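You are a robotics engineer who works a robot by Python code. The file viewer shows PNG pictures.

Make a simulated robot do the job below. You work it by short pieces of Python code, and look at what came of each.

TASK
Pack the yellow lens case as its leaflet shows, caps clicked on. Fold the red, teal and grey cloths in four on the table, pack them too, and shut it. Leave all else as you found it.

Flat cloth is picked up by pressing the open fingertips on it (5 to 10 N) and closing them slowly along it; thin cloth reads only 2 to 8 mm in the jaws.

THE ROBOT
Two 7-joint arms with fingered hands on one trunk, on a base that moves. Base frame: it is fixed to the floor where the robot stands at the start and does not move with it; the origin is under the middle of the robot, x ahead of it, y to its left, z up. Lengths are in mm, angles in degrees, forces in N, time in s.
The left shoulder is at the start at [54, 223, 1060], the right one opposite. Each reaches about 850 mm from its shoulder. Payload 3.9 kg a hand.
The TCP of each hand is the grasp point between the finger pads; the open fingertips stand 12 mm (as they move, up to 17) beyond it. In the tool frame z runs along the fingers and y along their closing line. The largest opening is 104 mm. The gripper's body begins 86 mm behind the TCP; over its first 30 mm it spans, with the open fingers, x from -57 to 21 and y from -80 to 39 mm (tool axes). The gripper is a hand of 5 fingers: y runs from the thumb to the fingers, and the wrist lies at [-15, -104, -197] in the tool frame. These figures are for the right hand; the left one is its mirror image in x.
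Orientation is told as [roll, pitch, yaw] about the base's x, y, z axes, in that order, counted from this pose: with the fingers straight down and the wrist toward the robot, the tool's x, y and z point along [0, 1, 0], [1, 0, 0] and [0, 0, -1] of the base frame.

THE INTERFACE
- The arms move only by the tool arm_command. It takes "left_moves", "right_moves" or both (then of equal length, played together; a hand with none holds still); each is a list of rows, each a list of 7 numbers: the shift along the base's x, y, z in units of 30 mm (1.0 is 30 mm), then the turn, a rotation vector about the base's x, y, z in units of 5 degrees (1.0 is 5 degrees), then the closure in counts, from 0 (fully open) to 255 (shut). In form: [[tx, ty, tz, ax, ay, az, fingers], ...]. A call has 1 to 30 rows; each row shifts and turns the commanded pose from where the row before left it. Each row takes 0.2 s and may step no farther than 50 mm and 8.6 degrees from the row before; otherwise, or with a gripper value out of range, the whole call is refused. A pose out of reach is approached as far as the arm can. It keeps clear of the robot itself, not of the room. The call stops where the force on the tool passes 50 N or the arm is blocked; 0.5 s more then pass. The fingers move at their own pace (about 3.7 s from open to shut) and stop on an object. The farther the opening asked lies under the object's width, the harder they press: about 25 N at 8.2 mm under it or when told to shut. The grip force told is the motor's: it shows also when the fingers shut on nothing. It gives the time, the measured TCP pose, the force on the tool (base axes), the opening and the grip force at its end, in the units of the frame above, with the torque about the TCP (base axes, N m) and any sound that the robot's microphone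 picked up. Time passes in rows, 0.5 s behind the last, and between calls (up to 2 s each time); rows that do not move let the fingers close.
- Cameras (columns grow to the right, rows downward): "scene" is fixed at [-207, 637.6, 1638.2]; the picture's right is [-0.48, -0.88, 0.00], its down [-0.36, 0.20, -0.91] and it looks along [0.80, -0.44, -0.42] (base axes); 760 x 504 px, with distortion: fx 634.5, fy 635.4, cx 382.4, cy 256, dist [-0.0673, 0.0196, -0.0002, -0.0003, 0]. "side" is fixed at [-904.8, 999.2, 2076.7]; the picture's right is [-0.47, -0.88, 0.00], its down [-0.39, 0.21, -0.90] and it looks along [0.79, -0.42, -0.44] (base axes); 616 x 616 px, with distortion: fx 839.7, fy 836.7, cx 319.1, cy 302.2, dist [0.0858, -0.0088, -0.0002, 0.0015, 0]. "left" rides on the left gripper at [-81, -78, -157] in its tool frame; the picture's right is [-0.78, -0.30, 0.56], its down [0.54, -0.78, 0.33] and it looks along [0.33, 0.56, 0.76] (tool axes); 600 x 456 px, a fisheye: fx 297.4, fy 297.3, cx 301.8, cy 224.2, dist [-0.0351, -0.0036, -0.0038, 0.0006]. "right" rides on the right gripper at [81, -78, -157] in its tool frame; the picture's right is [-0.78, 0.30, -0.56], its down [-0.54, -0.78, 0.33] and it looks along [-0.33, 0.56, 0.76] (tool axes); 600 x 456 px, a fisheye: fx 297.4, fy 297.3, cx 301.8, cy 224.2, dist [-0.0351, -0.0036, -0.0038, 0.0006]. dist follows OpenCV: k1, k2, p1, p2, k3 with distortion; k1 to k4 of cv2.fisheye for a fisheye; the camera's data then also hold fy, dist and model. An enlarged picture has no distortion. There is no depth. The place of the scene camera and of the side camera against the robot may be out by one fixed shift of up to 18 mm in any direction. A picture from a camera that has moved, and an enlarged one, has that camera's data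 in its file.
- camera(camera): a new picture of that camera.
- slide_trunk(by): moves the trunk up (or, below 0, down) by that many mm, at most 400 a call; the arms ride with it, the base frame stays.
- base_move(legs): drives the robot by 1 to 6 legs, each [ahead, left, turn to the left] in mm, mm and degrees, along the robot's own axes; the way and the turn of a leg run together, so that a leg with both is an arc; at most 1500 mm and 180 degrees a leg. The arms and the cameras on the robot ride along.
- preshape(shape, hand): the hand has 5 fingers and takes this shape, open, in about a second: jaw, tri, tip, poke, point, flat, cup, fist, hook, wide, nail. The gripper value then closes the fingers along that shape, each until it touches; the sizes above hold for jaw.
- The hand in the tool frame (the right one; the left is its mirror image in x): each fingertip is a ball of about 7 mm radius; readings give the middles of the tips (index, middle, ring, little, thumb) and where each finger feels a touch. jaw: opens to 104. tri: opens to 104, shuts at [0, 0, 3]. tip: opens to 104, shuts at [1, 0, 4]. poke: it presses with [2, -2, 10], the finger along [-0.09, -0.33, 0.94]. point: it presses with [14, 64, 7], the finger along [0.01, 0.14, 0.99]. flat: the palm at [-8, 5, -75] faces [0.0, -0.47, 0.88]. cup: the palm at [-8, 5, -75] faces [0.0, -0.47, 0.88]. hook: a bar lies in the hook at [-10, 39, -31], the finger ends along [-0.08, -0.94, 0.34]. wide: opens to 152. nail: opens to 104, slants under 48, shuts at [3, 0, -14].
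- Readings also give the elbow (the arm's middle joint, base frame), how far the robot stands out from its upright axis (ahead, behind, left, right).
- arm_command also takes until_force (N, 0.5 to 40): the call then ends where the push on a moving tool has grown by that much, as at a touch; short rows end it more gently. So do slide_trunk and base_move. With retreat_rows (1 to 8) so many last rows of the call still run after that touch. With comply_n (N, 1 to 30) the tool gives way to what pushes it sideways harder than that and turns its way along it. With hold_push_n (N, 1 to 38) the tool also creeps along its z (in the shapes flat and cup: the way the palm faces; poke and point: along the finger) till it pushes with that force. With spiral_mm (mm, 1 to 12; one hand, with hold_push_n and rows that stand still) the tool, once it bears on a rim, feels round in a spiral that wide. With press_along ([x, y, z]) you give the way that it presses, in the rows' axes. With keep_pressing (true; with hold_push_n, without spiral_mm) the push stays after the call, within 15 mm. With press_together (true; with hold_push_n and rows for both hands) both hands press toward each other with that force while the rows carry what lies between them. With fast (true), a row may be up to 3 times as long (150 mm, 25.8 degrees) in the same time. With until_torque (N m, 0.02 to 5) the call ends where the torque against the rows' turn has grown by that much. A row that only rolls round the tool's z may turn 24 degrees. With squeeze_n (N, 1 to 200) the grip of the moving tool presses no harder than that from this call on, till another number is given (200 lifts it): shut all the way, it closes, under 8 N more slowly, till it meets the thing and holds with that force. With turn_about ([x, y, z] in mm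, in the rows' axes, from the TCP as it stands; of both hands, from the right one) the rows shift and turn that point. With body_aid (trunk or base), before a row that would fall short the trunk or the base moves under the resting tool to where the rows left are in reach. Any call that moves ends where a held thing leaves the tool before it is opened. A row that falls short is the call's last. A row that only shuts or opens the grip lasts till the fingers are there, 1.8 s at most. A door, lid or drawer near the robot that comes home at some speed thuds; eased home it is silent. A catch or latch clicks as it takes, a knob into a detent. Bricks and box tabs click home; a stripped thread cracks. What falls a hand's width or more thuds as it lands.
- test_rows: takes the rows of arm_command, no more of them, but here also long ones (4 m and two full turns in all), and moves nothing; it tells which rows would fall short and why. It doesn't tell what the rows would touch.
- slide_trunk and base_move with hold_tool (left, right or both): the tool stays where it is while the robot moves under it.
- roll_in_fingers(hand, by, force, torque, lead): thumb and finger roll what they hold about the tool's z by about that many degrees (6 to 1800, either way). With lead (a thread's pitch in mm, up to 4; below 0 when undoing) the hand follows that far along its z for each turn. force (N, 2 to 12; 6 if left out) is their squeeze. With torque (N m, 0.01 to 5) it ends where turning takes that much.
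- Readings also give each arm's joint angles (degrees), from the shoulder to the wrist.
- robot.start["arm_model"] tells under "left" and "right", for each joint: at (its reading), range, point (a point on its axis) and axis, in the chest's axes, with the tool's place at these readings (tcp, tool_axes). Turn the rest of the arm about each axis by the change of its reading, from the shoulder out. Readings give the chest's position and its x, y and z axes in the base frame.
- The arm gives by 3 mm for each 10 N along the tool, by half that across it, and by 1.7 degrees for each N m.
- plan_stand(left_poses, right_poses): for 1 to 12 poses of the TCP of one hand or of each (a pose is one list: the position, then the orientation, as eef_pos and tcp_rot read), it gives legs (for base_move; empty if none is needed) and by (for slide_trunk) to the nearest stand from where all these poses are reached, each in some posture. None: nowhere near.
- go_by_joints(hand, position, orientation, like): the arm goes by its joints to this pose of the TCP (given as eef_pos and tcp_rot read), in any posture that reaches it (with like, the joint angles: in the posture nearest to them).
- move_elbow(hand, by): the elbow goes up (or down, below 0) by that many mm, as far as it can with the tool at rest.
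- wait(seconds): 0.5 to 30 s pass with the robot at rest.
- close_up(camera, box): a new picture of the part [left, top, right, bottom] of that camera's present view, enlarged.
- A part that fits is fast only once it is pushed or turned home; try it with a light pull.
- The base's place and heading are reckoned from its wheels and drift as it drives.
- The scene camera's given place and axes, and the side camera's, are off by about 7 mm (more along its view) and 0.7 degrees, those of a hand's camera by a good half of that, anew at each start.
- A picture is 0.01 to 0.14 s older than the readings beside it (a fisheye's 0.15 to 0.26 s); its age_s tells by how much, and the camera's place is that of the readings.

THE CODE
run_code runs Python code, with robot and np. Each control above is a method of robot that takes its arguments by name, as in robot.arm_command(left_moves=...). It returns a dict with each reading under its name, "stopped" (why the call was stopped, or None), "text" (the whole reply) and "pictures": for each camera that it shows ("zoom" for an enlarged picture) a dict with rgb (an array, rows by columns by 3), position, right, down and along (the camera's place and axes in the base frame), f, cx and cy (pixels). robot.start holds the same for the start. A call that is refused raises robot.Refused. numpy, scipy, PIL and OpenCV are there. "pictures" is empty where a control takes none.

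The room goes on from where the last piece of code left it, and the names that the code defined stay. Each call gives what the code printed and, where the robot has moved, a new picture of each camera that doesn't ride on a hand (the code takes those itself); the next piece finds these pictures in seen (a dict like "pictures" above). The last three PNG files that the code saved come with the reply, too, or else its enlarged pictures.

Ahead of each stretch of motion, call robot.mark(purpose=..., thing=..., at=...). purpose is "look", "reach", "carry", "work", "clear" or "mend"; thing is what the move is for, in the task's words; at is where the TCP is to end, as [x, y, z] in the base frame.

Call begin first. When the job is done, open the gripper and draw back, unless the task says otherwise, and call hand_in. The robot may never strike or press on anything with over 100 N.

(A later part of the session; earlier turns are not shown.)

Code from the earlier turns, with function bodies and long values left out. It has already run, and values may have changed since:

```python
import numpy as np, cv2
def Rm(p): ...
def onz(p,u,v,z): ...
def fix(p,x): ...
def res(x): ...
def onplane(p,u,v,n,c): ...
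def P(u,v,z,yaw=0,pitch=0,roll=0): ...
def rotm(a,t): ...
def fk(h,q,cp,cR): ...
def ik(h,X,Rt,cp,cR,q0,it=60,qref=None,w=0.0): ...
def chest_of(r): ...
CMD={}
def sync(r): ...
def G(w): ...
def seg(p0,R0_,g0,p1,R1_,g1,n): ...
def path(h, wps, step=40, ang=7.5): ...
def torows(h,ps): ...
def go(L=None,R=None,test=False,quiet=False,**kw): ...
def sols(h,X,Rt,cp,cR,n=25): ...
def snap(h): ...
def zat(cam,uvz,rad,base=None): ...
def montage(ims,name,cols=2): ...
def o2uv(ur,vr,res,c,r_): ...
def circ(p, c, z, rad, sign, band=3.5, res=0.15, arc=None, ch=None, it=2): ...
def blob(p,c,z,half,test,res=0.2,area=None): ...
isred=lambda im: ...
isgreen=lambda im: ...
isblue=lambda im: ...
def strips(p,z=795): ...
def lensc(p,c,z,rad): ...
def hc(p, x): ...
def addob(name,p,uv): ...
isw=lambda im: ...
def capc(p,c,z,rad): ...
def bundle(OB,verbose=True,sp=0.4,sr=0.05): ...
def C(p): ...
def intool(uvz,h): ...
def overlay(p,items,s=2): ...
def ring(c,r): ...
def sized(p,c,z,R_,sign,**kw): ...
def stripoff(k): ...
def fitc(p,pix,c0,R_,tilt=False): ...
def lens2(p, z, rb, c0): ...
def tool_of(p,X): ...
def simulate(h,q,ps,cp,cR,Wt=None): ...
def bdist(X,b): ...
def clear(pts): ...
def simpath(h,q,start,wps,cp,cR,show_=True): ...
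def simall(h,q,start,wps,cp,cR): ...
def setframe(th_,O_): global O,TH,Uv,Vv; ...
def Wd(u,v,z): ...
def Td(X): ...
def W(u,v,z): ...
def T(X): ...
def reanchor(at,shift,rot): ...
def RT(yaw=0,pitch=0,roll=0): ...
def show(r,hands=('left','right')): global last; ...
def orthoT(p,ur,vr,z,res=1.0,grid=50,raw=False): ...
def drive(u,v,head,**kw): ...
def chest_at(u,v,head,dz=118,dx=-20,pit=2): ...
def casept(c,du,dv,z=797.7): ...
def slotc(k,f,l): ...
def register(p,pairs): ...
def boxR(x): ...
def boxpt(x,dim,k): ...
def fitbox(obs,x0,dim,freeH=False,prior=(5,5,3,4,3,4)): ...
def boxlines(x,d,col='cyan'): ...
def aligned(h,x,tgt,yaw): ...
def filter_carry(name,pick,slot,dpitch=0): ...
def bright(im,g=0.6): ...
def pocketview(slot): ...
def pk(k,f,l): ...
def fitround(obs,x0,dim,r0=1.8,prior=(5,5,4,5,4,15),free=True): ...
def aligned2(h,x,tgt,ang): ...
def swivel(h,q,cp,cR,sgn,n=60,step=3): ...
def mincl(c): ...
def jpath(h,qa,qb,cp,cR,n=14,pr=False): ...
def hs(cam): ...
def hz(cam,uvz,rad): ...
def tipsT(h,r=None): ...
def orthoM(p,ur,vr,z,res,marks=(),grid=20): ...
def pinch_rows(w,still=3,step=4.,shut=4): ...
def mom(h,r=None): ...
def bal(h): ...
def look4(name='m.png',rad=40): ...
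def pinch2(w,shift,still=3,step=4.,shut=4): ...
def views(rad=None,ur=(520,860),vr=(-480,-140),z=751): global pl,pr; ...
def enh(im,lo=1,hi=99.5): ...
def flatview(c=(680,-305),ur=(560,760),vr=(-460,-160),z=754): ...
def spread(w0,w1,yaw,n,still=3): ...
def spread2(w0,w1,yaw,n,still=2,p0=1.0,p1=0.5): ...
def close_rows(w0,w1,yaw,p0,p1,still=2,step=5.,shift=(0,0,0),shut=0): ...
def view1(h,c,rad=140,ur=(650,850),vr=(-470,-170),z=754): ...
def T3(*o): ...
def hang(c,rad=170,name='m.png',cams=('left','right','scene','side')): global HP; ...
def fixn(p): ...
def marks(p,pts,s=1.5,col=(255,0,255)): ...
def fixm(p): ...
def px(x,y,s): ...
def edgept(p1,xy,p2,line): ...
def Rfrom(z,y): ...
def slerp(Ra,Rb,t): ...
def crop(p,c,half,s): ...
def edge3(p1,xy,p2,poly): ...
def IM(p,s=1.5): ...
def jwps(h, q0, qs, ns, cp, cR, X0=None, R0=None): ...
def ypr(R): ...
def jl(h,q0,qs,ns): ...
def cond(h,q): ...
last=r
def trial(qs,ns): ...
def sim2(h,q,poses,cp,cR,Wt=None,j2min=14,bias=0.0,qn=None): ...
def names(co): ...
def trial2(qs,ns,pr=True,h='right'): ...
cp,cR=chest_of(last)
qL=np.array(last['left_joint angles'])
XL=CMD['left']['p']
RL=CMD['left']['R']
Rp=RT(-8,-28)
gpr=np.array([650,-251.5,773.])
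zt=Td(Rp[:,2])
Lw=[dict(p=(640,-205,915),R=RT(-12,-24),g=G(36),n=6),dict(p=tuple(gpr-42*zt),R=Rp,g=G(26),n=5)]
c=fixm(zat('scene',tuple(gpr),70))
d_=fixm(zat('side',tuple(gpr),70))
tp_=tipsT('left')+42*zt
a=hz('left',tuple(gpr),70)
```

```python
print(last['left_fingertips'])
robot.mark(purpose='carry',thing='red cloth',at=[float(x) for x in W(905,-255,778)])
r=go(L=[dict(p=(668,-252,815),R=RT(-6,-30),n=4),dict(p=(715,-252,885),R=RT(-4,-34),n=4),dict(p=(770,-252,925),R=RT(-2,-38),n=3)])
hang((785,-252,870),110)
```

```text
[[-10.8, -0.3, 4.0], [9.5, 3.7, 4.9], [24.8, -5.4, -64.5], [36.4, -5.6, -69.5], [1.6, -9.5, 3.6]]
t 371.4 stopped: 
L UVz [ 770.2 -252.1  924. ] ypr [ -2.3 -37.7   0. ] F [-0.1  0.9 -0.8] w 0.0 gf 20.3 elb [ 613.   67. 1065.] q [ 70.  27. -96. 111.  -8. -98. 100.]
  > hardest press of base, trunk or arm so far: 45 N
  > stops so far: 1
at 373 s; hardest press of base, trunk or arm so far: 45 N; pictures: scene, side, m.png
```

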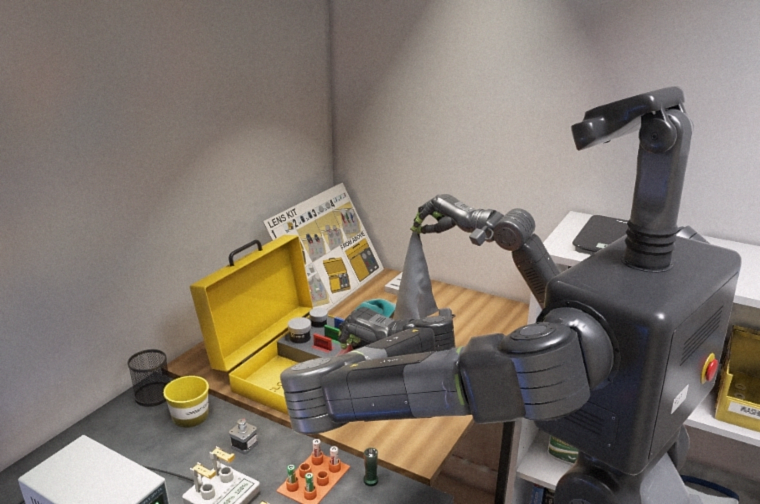

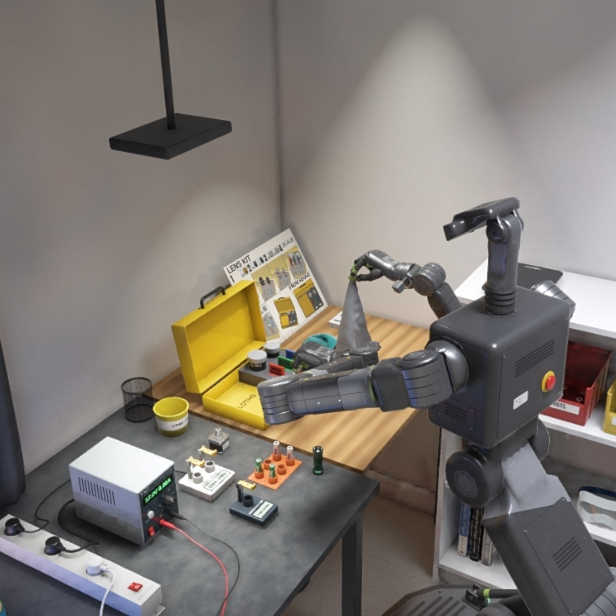

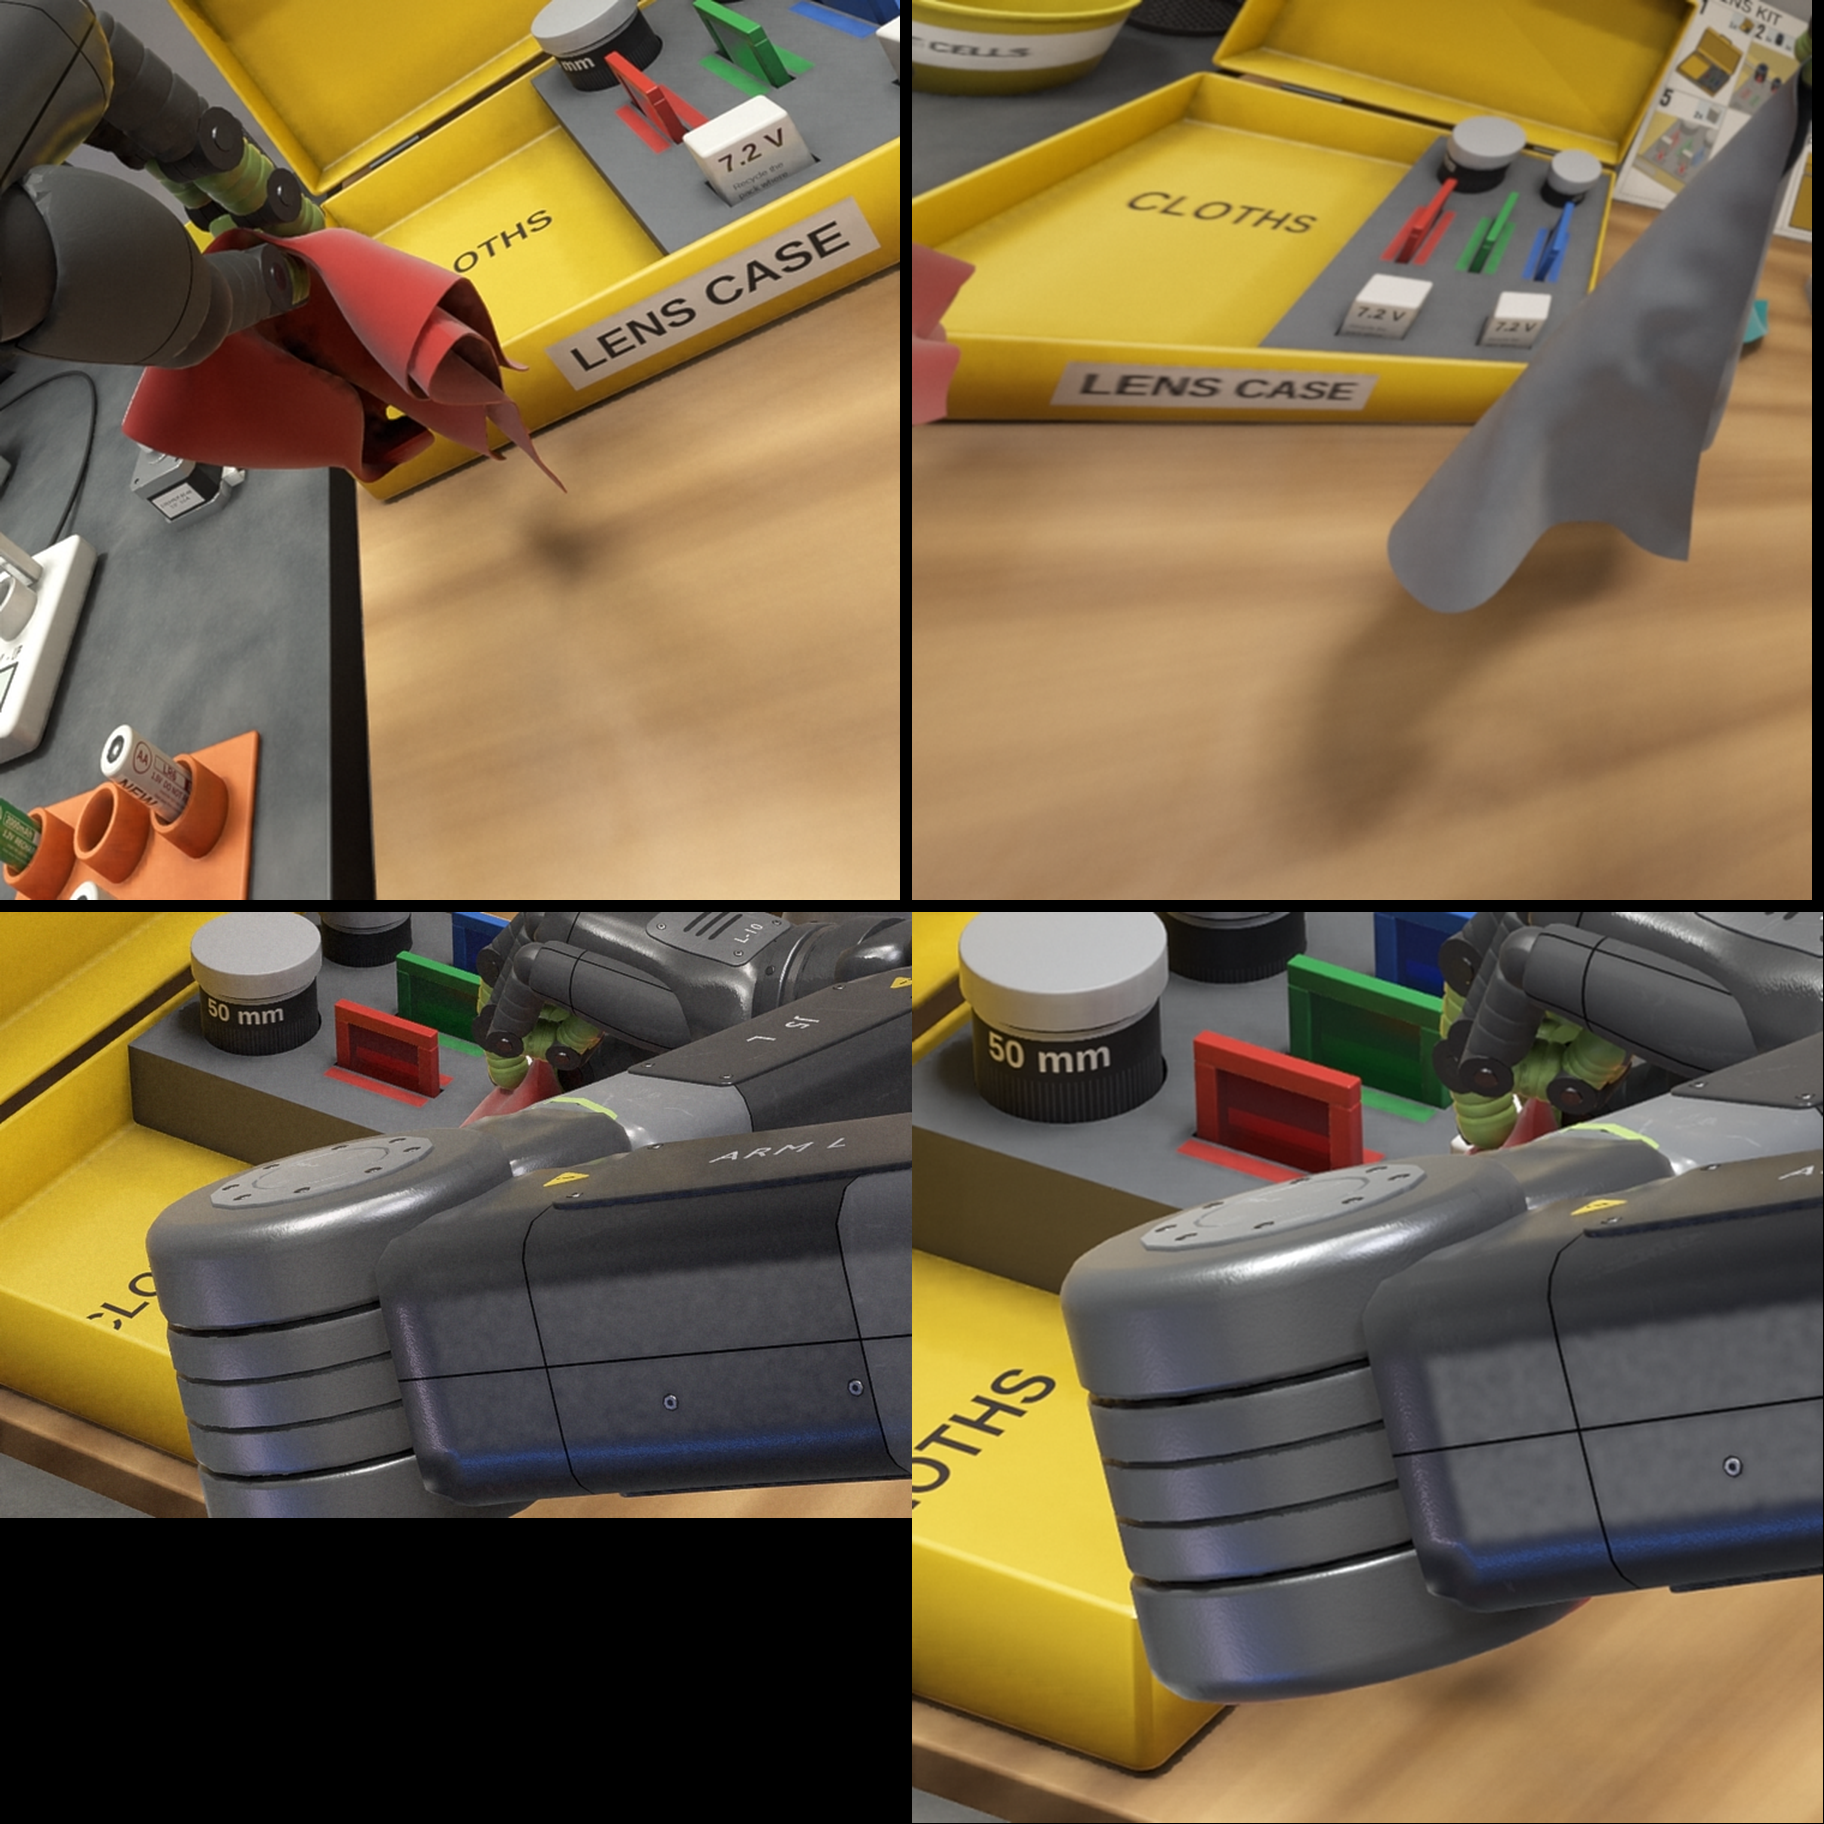

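```python
Lw=[dict(p=(805,-252,968),R=RT(-1,-41),n=3),dict(p=(900,-252,968),R=RT(0,-45),n=4),dict(p=(985,-252,935),R=RT(0,-48),n=4)]
go(L=Lw,test=True)
r=go(L=Lw)
hang((990,-252,860),110)
```

```text
11 rows: every row is in reach
left fingertips at the last pose, as now bent (base frame): [[981.0, 288.0, 933.0], [974.0, 306.0, 934.0], [917.0, 289.0, 975.0], [907.0, 297.0, 977.0], [971.0, 294.0, 925.0]]
t 375.6 stopped: 
L UVz [ 984.5 -251.5  934.1] ypr [  0.2 -47.6   0. ] F [-0.2  0.8 -0.8] w 0.0 gf 20.0 elb [ 624.   15. 1080.] q [ 74.  18. -94.  65. -14. -64. 106.]
  > hardest press of base, trunk or arm so far: 45 N
  > stops so far: 1
at 377 s; hardest press of base, trunk or arm so far: 45 N; pictures: scene, side, m.png
```

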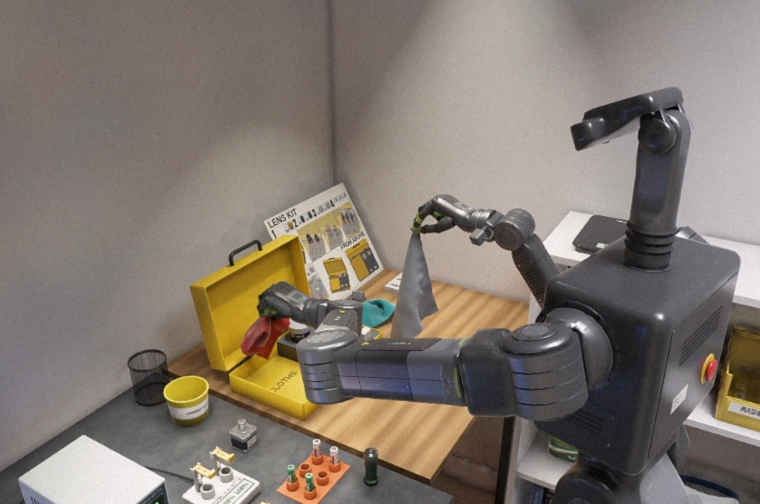

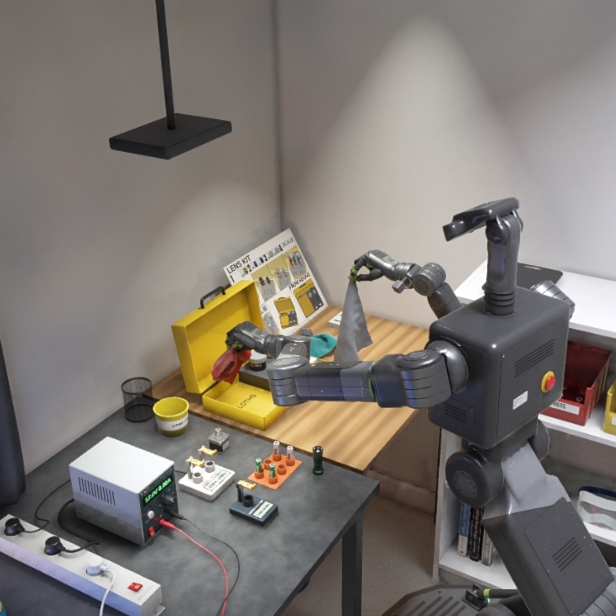

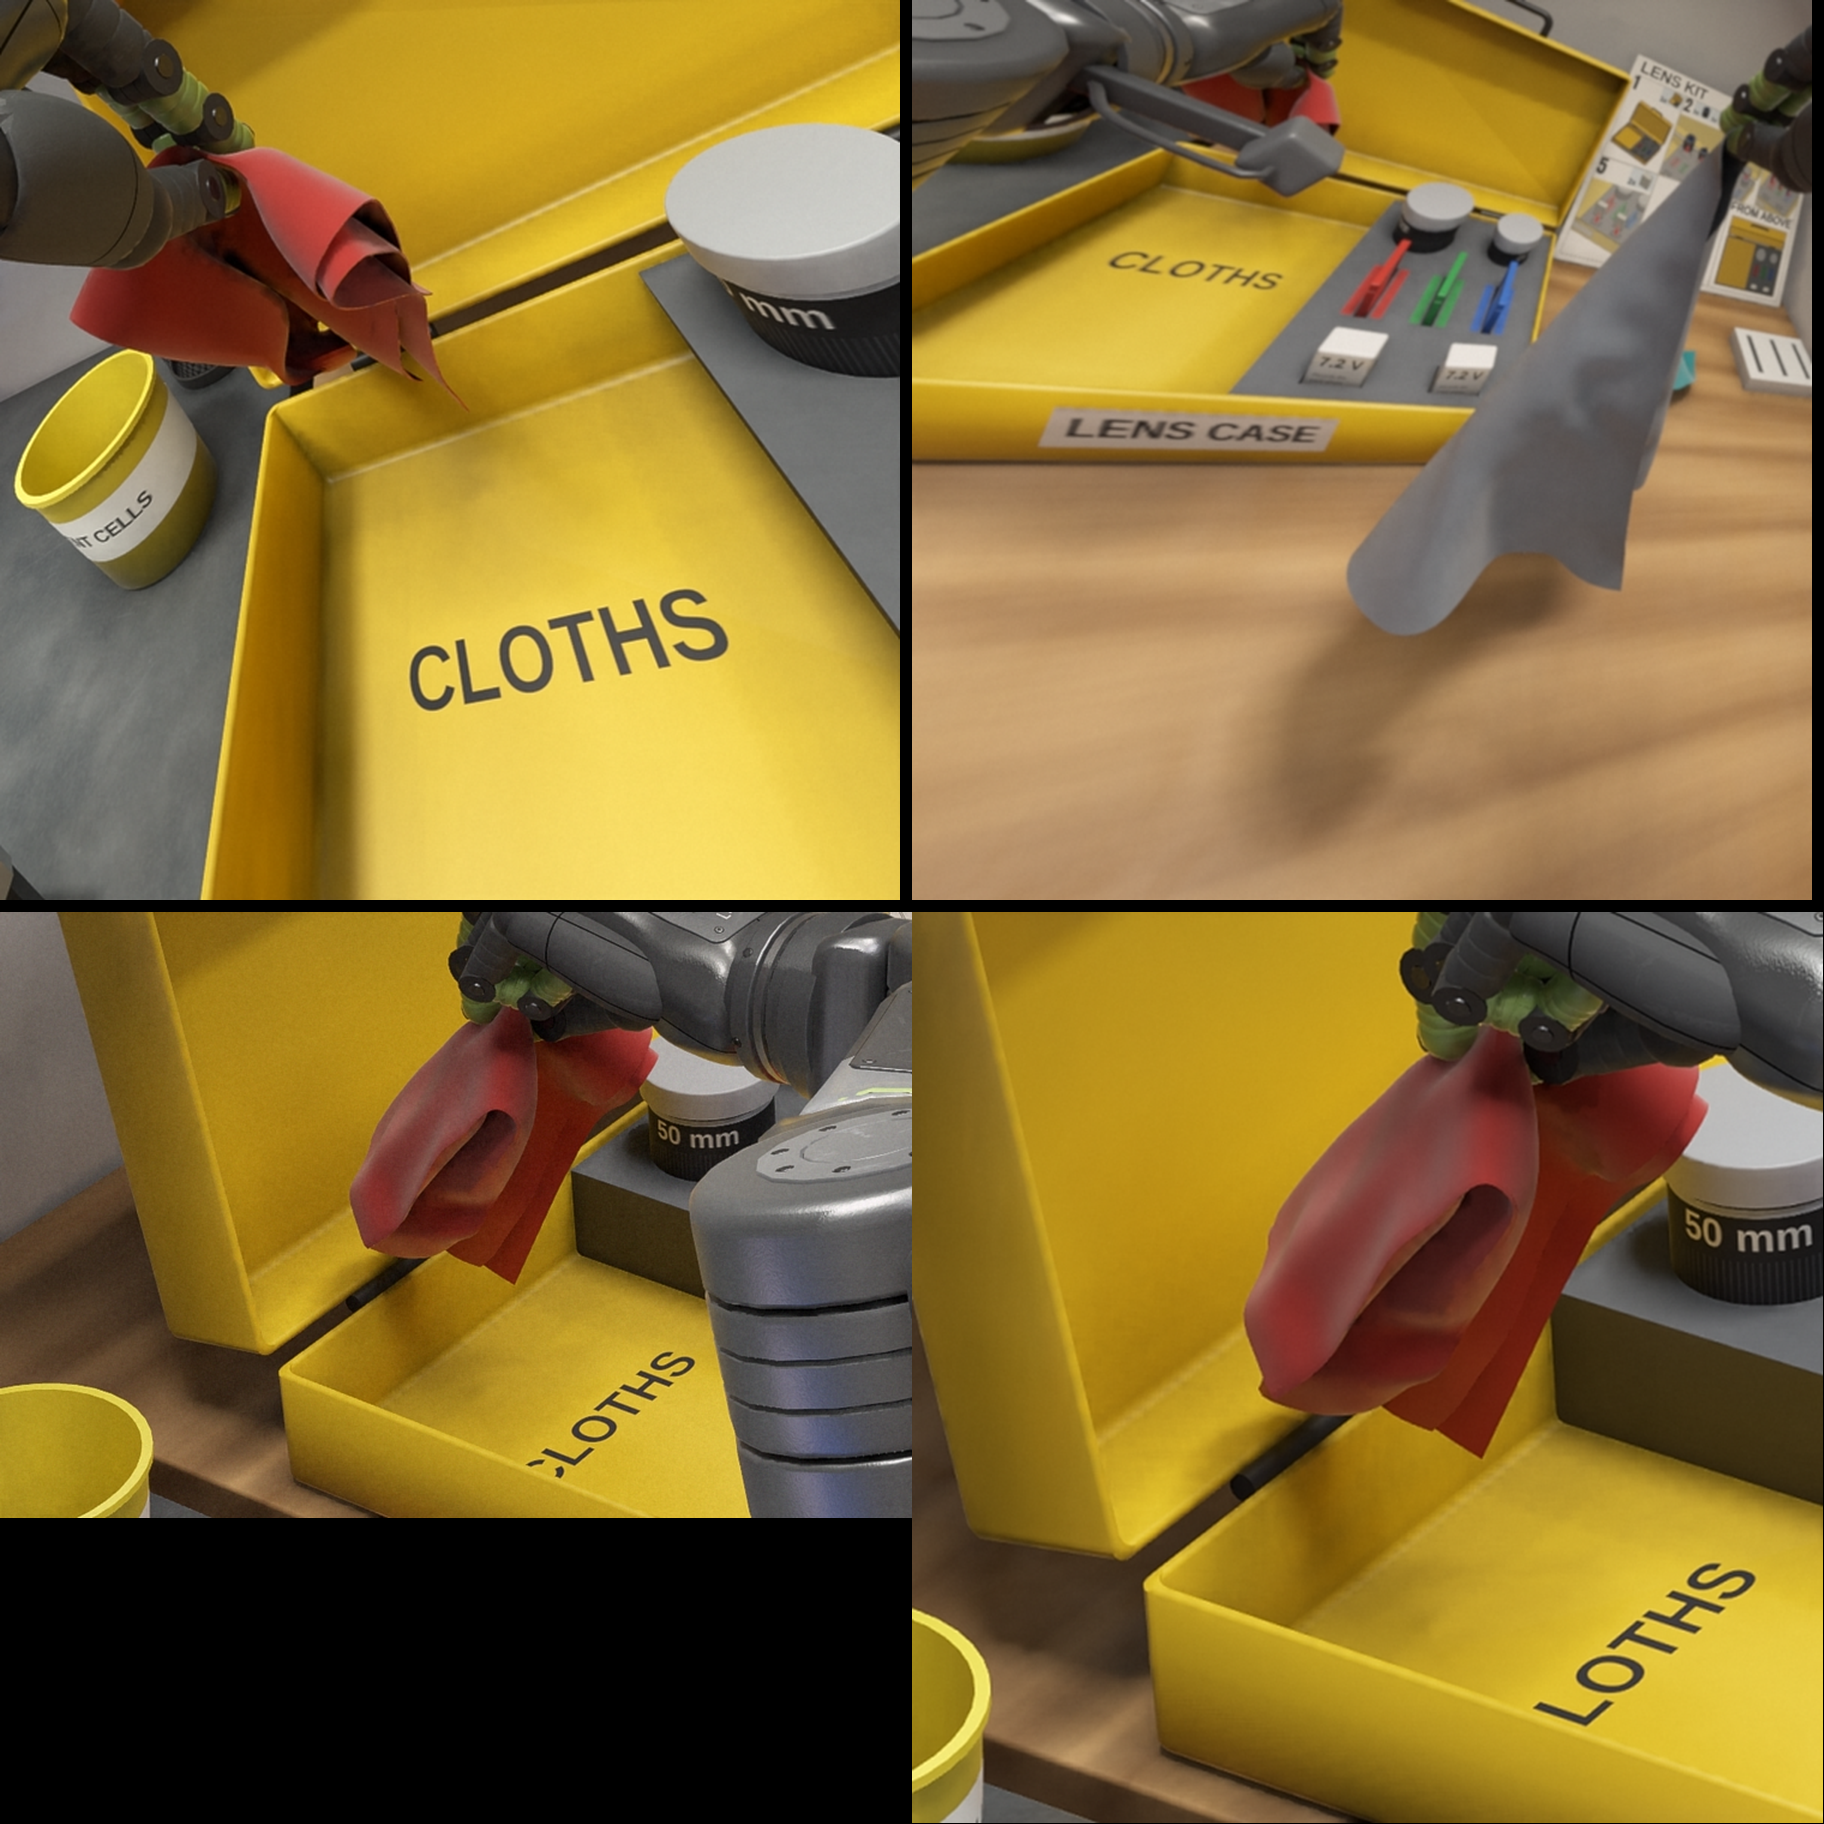

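```python
print(T3((HP['left'],*px(470,412,1.5)),(HP['scene'],*px(515,1283-912,1.2)),(HP['side'],*px(1482-912,1457-912,1.48))))
print(T3((HP['left'],*px(292,385,1.5)),(HP['scene'],*px(365,1245-912,1.2)),(HP['side'],*px(1262-912,1390-912,1.48))))
print(T3((HP['left'],*px(70,320,1.5)),(HP['scene'],*px(497,1110-912,1.2)),(HP['side'],*px(1492-912,1185-912,1.48))))
print(T3((HP['left'],*px(378,200,1.5)),(HP['scene'],*px(652,1030-912,1.2)),(HP['side'],*px(1698-912,1070-912,1.48))))
```

```text
(array([ 981.8, -272.7,  822. ]), [1.4, 5.1, 4.7])
(array([1002.4, -220.4,  855.5]), [15.1, 8.3, 9.0])
(array([ 935.2, -220.2,  936.9]), [6.1, 6.1, 6.5])
(array([ 933.5, -303.9,  927.7]), [4.7, 4.8, 5.9])
at 377 s; hardest press of base, trunk or arm so far: 45 N; pictures: none, as the robot has not moved
```

```python
tp_=tipsT('left'); print(tp_)
pts=[tp_[0],tp_[1],tp_[4],(1053,-170,800),(1045,-337,798),(1045,-337,753),(981.8,-272.7,822)]
montage([marks(HP['left'],pts),marks(HP['right'],pts),marks(HP['scene'],pts,1.2),marks(HP['side'],pts,1.48)],'m.png')
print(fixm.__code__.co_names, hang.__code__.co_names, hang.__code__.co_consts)
```

```text
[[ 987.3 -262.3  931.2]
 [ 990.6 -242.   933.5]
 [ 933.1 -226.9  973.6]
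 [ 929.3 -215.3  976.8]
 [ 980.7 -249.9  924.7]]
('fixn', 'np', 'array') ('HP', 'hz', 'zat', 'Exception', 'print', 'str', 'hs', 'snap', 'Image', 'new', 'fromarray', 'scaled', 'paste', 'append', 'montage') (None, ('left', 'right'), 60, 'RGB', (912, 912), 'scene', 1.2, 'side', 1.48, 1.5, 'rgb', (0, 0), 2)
at 377 s; hardest press of base, trunk or arm so far: 45 N; pictures: m.png
```

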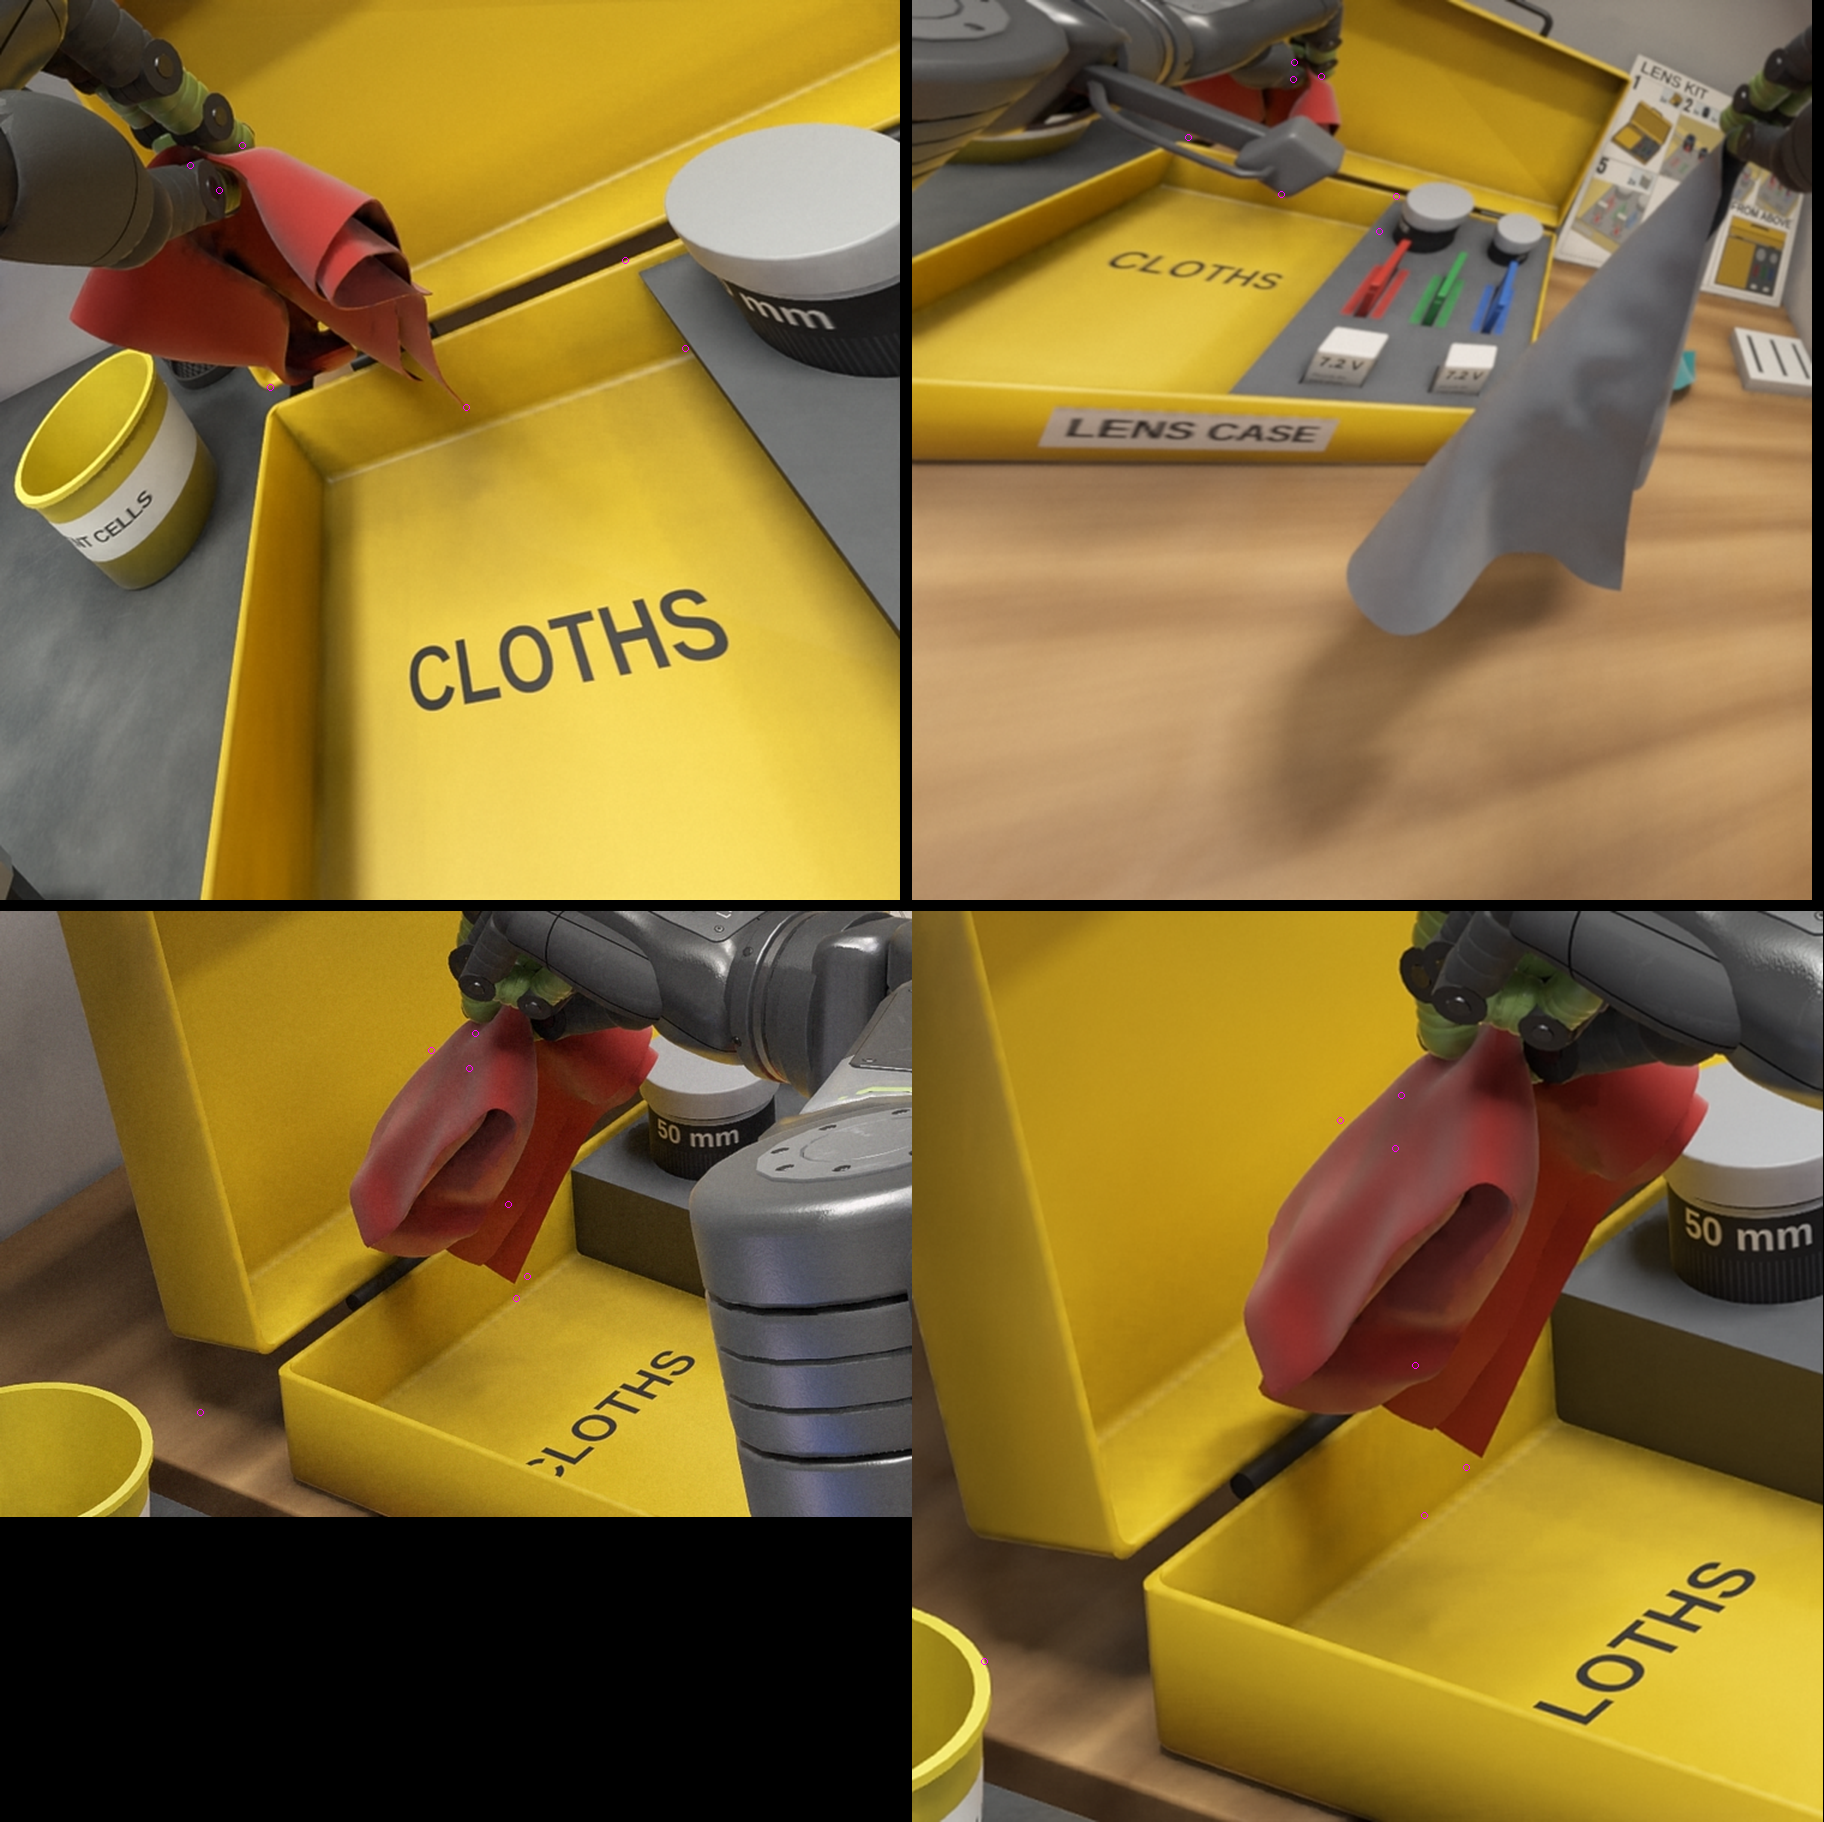

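```python
sc=fixm(HP['scene']); sd=fixm(HP['side']); hl=HP['left']; hr=HP['right']
def T4(l=None,r=None,s=None,d=None):
    o=[]
    if l: o.append((HP['left'],*px(l[0],l[1],1.5)))
    if r: o.append((HP['right'],*px(r[0]-912,r[1],1.5)))
    if s: o.append((fixm(HP['scene']),*px(s[0],s[1]-912,1.2)))
    if d: o.append((fixm(HP['side']),*px(d[0]-912,d[1]-912,1.48)))
    return T3(*o)
print('tip',T4(l=(470,412),s=(515,1283),d=(1482,1457)))
print('FL',T4(l=(292,385),s=(365,1245),d=(1262,1390)))
print('NL',T4(l=(70,320),s=(497,1110),d=(1492,1185)))
print('NR',T4(l=(378,200),s=(652,1030),d=(1698,1070)))
print('case BL rim',T4(l=(272,407),s=(283,1370),d=(1148,1582)))
print('floor BL',T4(l=(328,482),r=(1163,187)))
print('floor BL',T(onz(hl,*px(328,482,1.5),753)),T(onz(hr,*px(1163-912,187,1.5),753)))
print('foam corner',T(onz(hl,*px(640,270,1.5),798)),T(onz(hr,*px(1392-912,203,1.5),798)), T(onz(sc,*px(572,1168-912,1.2),798)))
print('front rim',T(onz(hr,*px(1100-912,385,1.5),800)),T(onz(hr,*px(1100-912,462,1.5),750)))
```

```text
tip (array([1007.2, -262.8,  792.6]), [1.9, 1.5, 1.4])
FL (array([1023.7, -204.6,  831.8]), [9.6, 4.2, 6.0])
NL (array([ 950.6, -199.8,  921.8]), [1.7, 0.9, 1.2])
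NR (array([ 958.6, -294.2,  905.4]), [3.8, 1.7, 2.5])
case BL rim (array([1040.6, -171.2,  795.8]), [3.1, 2.2, 2.0])
floor BL (array([1026.2, -181.9,  767.4]), [0.4, 0.4])
floor BL [1039.7 -172.2  753. ] [1043.4 -172.5  753. ]
foam corner [1037.8 -339.3  798. ] [1033.9 -337.8  798. ] [1033.8 -331.8  798. ]
front rim [ 841.  -288.4  800. ] [ 838.7 -302.1  750. ]
at 377 s; hardest press of base, trunk or arm so far: 45 N; pictures: none, as the robot has not moved
```

```python
Lw=[dict(p=(1000,-256,898),R=RT(0,-48),n=3),dict(p=(975,-256,887),R=RT(0,-48),n=2),dict(p=(948,-256,866),R=RT(0,-44),n=2),dict(p=(925,-256,838),R=RT(0,-38),n=2),dict(p=(911,-256,808),R=RT(0,-30),n=2),dict(p=(906,-256,780),R=RT(0,-23),n=3)]
go(L=Lw,test=True)
r=go(L=Lw)
hang((940,-256,780),100)
```

```text
14 rows: every row is in reach
left fingertips at the last pose, as now bent (base frame): [[915.0, 242.0, 777.0], [909.0, 261.0, 777.0], [870.0, 255.0, 838.0], [861.0, 264.0, 842.0], [902.0, 247.0, 773.0]]
t 380.4 stopped: 
L UVz [ 905.4 -256.2  779.8] ypr [  0.3 -22.9  -0.1] F [ 0.   0.8 -0.3] w 0.0 gf 20.3 elb [ 606.   10. 1038.] q [ 66.  16. -94.  64.   5. -61.  99.]
  > hardest press of base, trunk or arm so far: 45 N
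  > stops so far: 1
at 382 s; hardest press of base, trunk or arm so far: 45 N; pictures: scene, side, m.png
```

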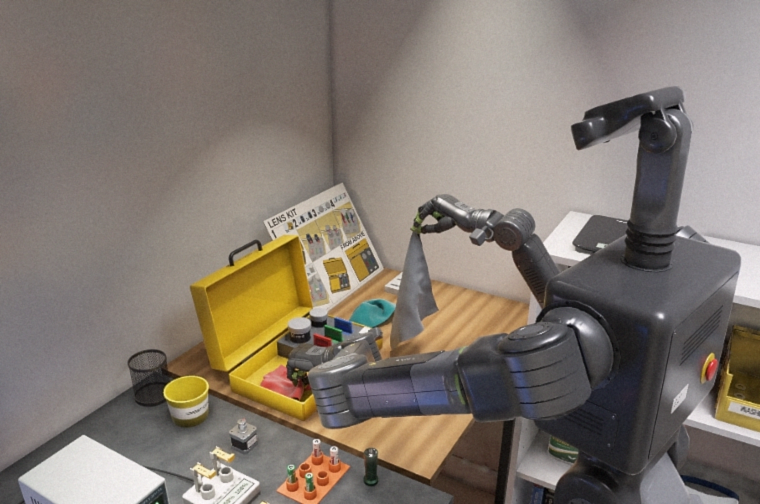

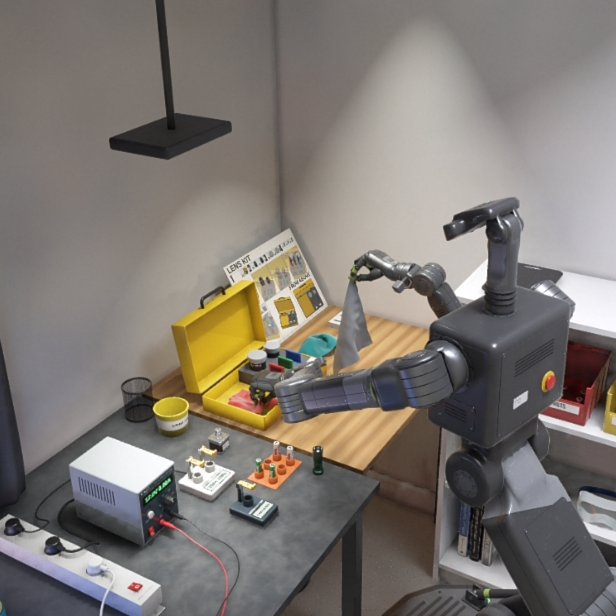

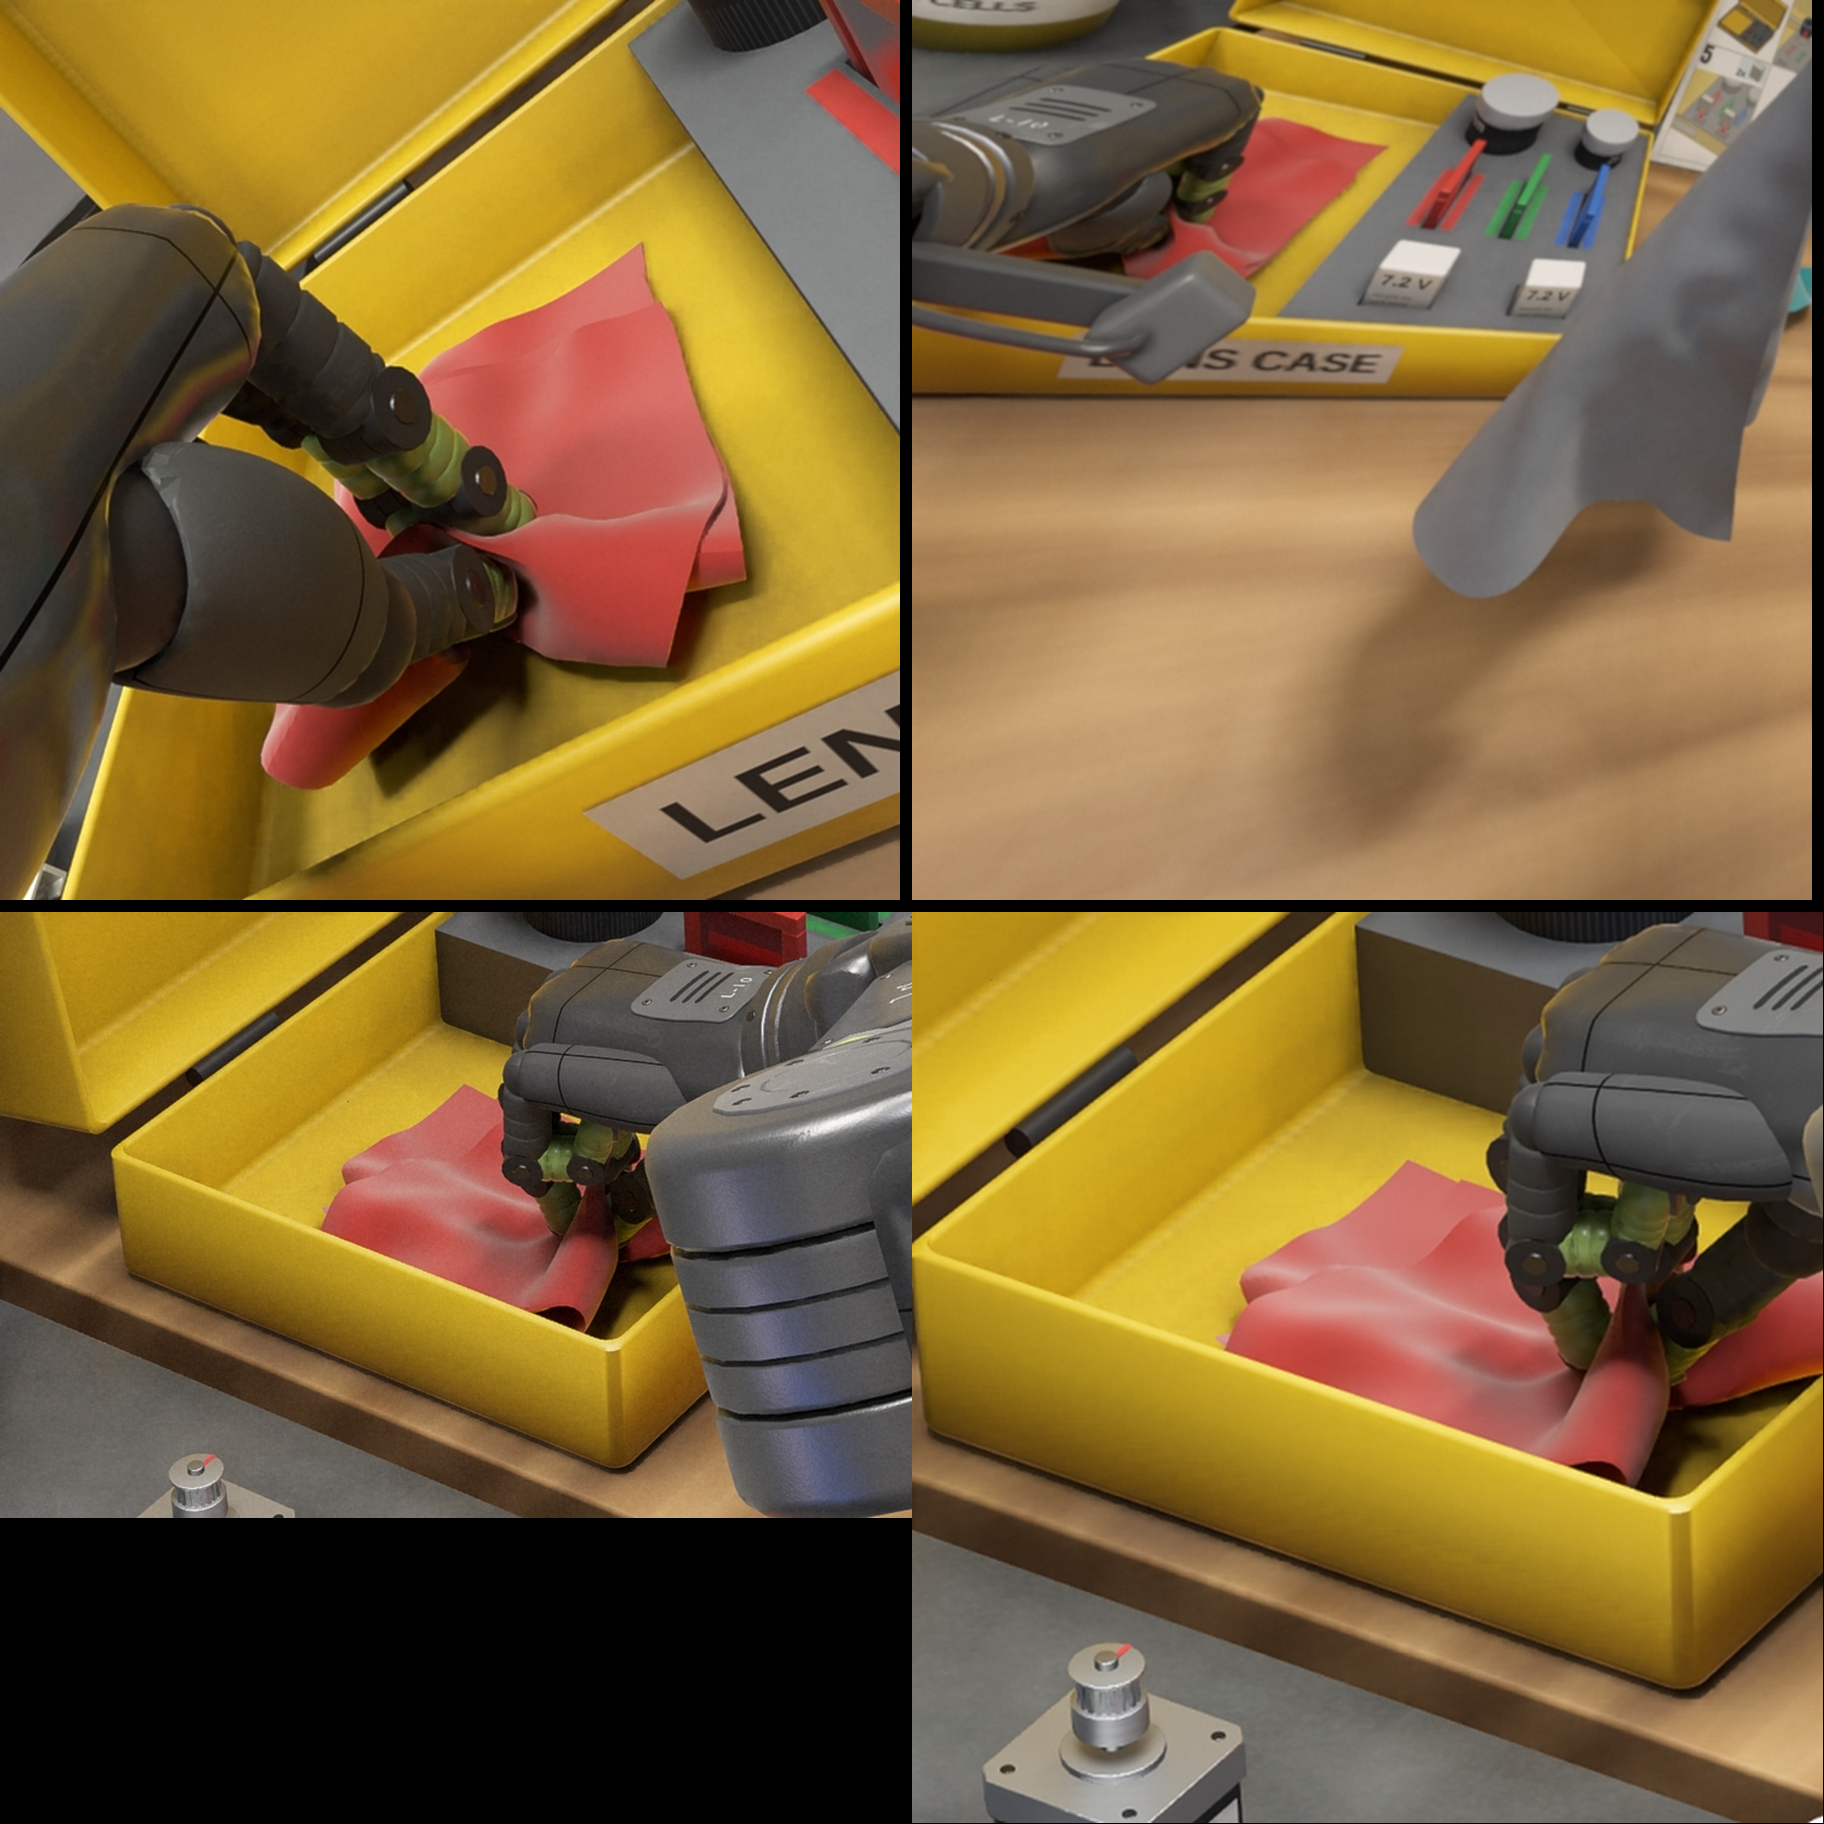

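```python
hang((760,-500,920),190)
```

```text
at 382 s; hardest press of base, trunk or arm so far: 45 N; pictures: m.png
```

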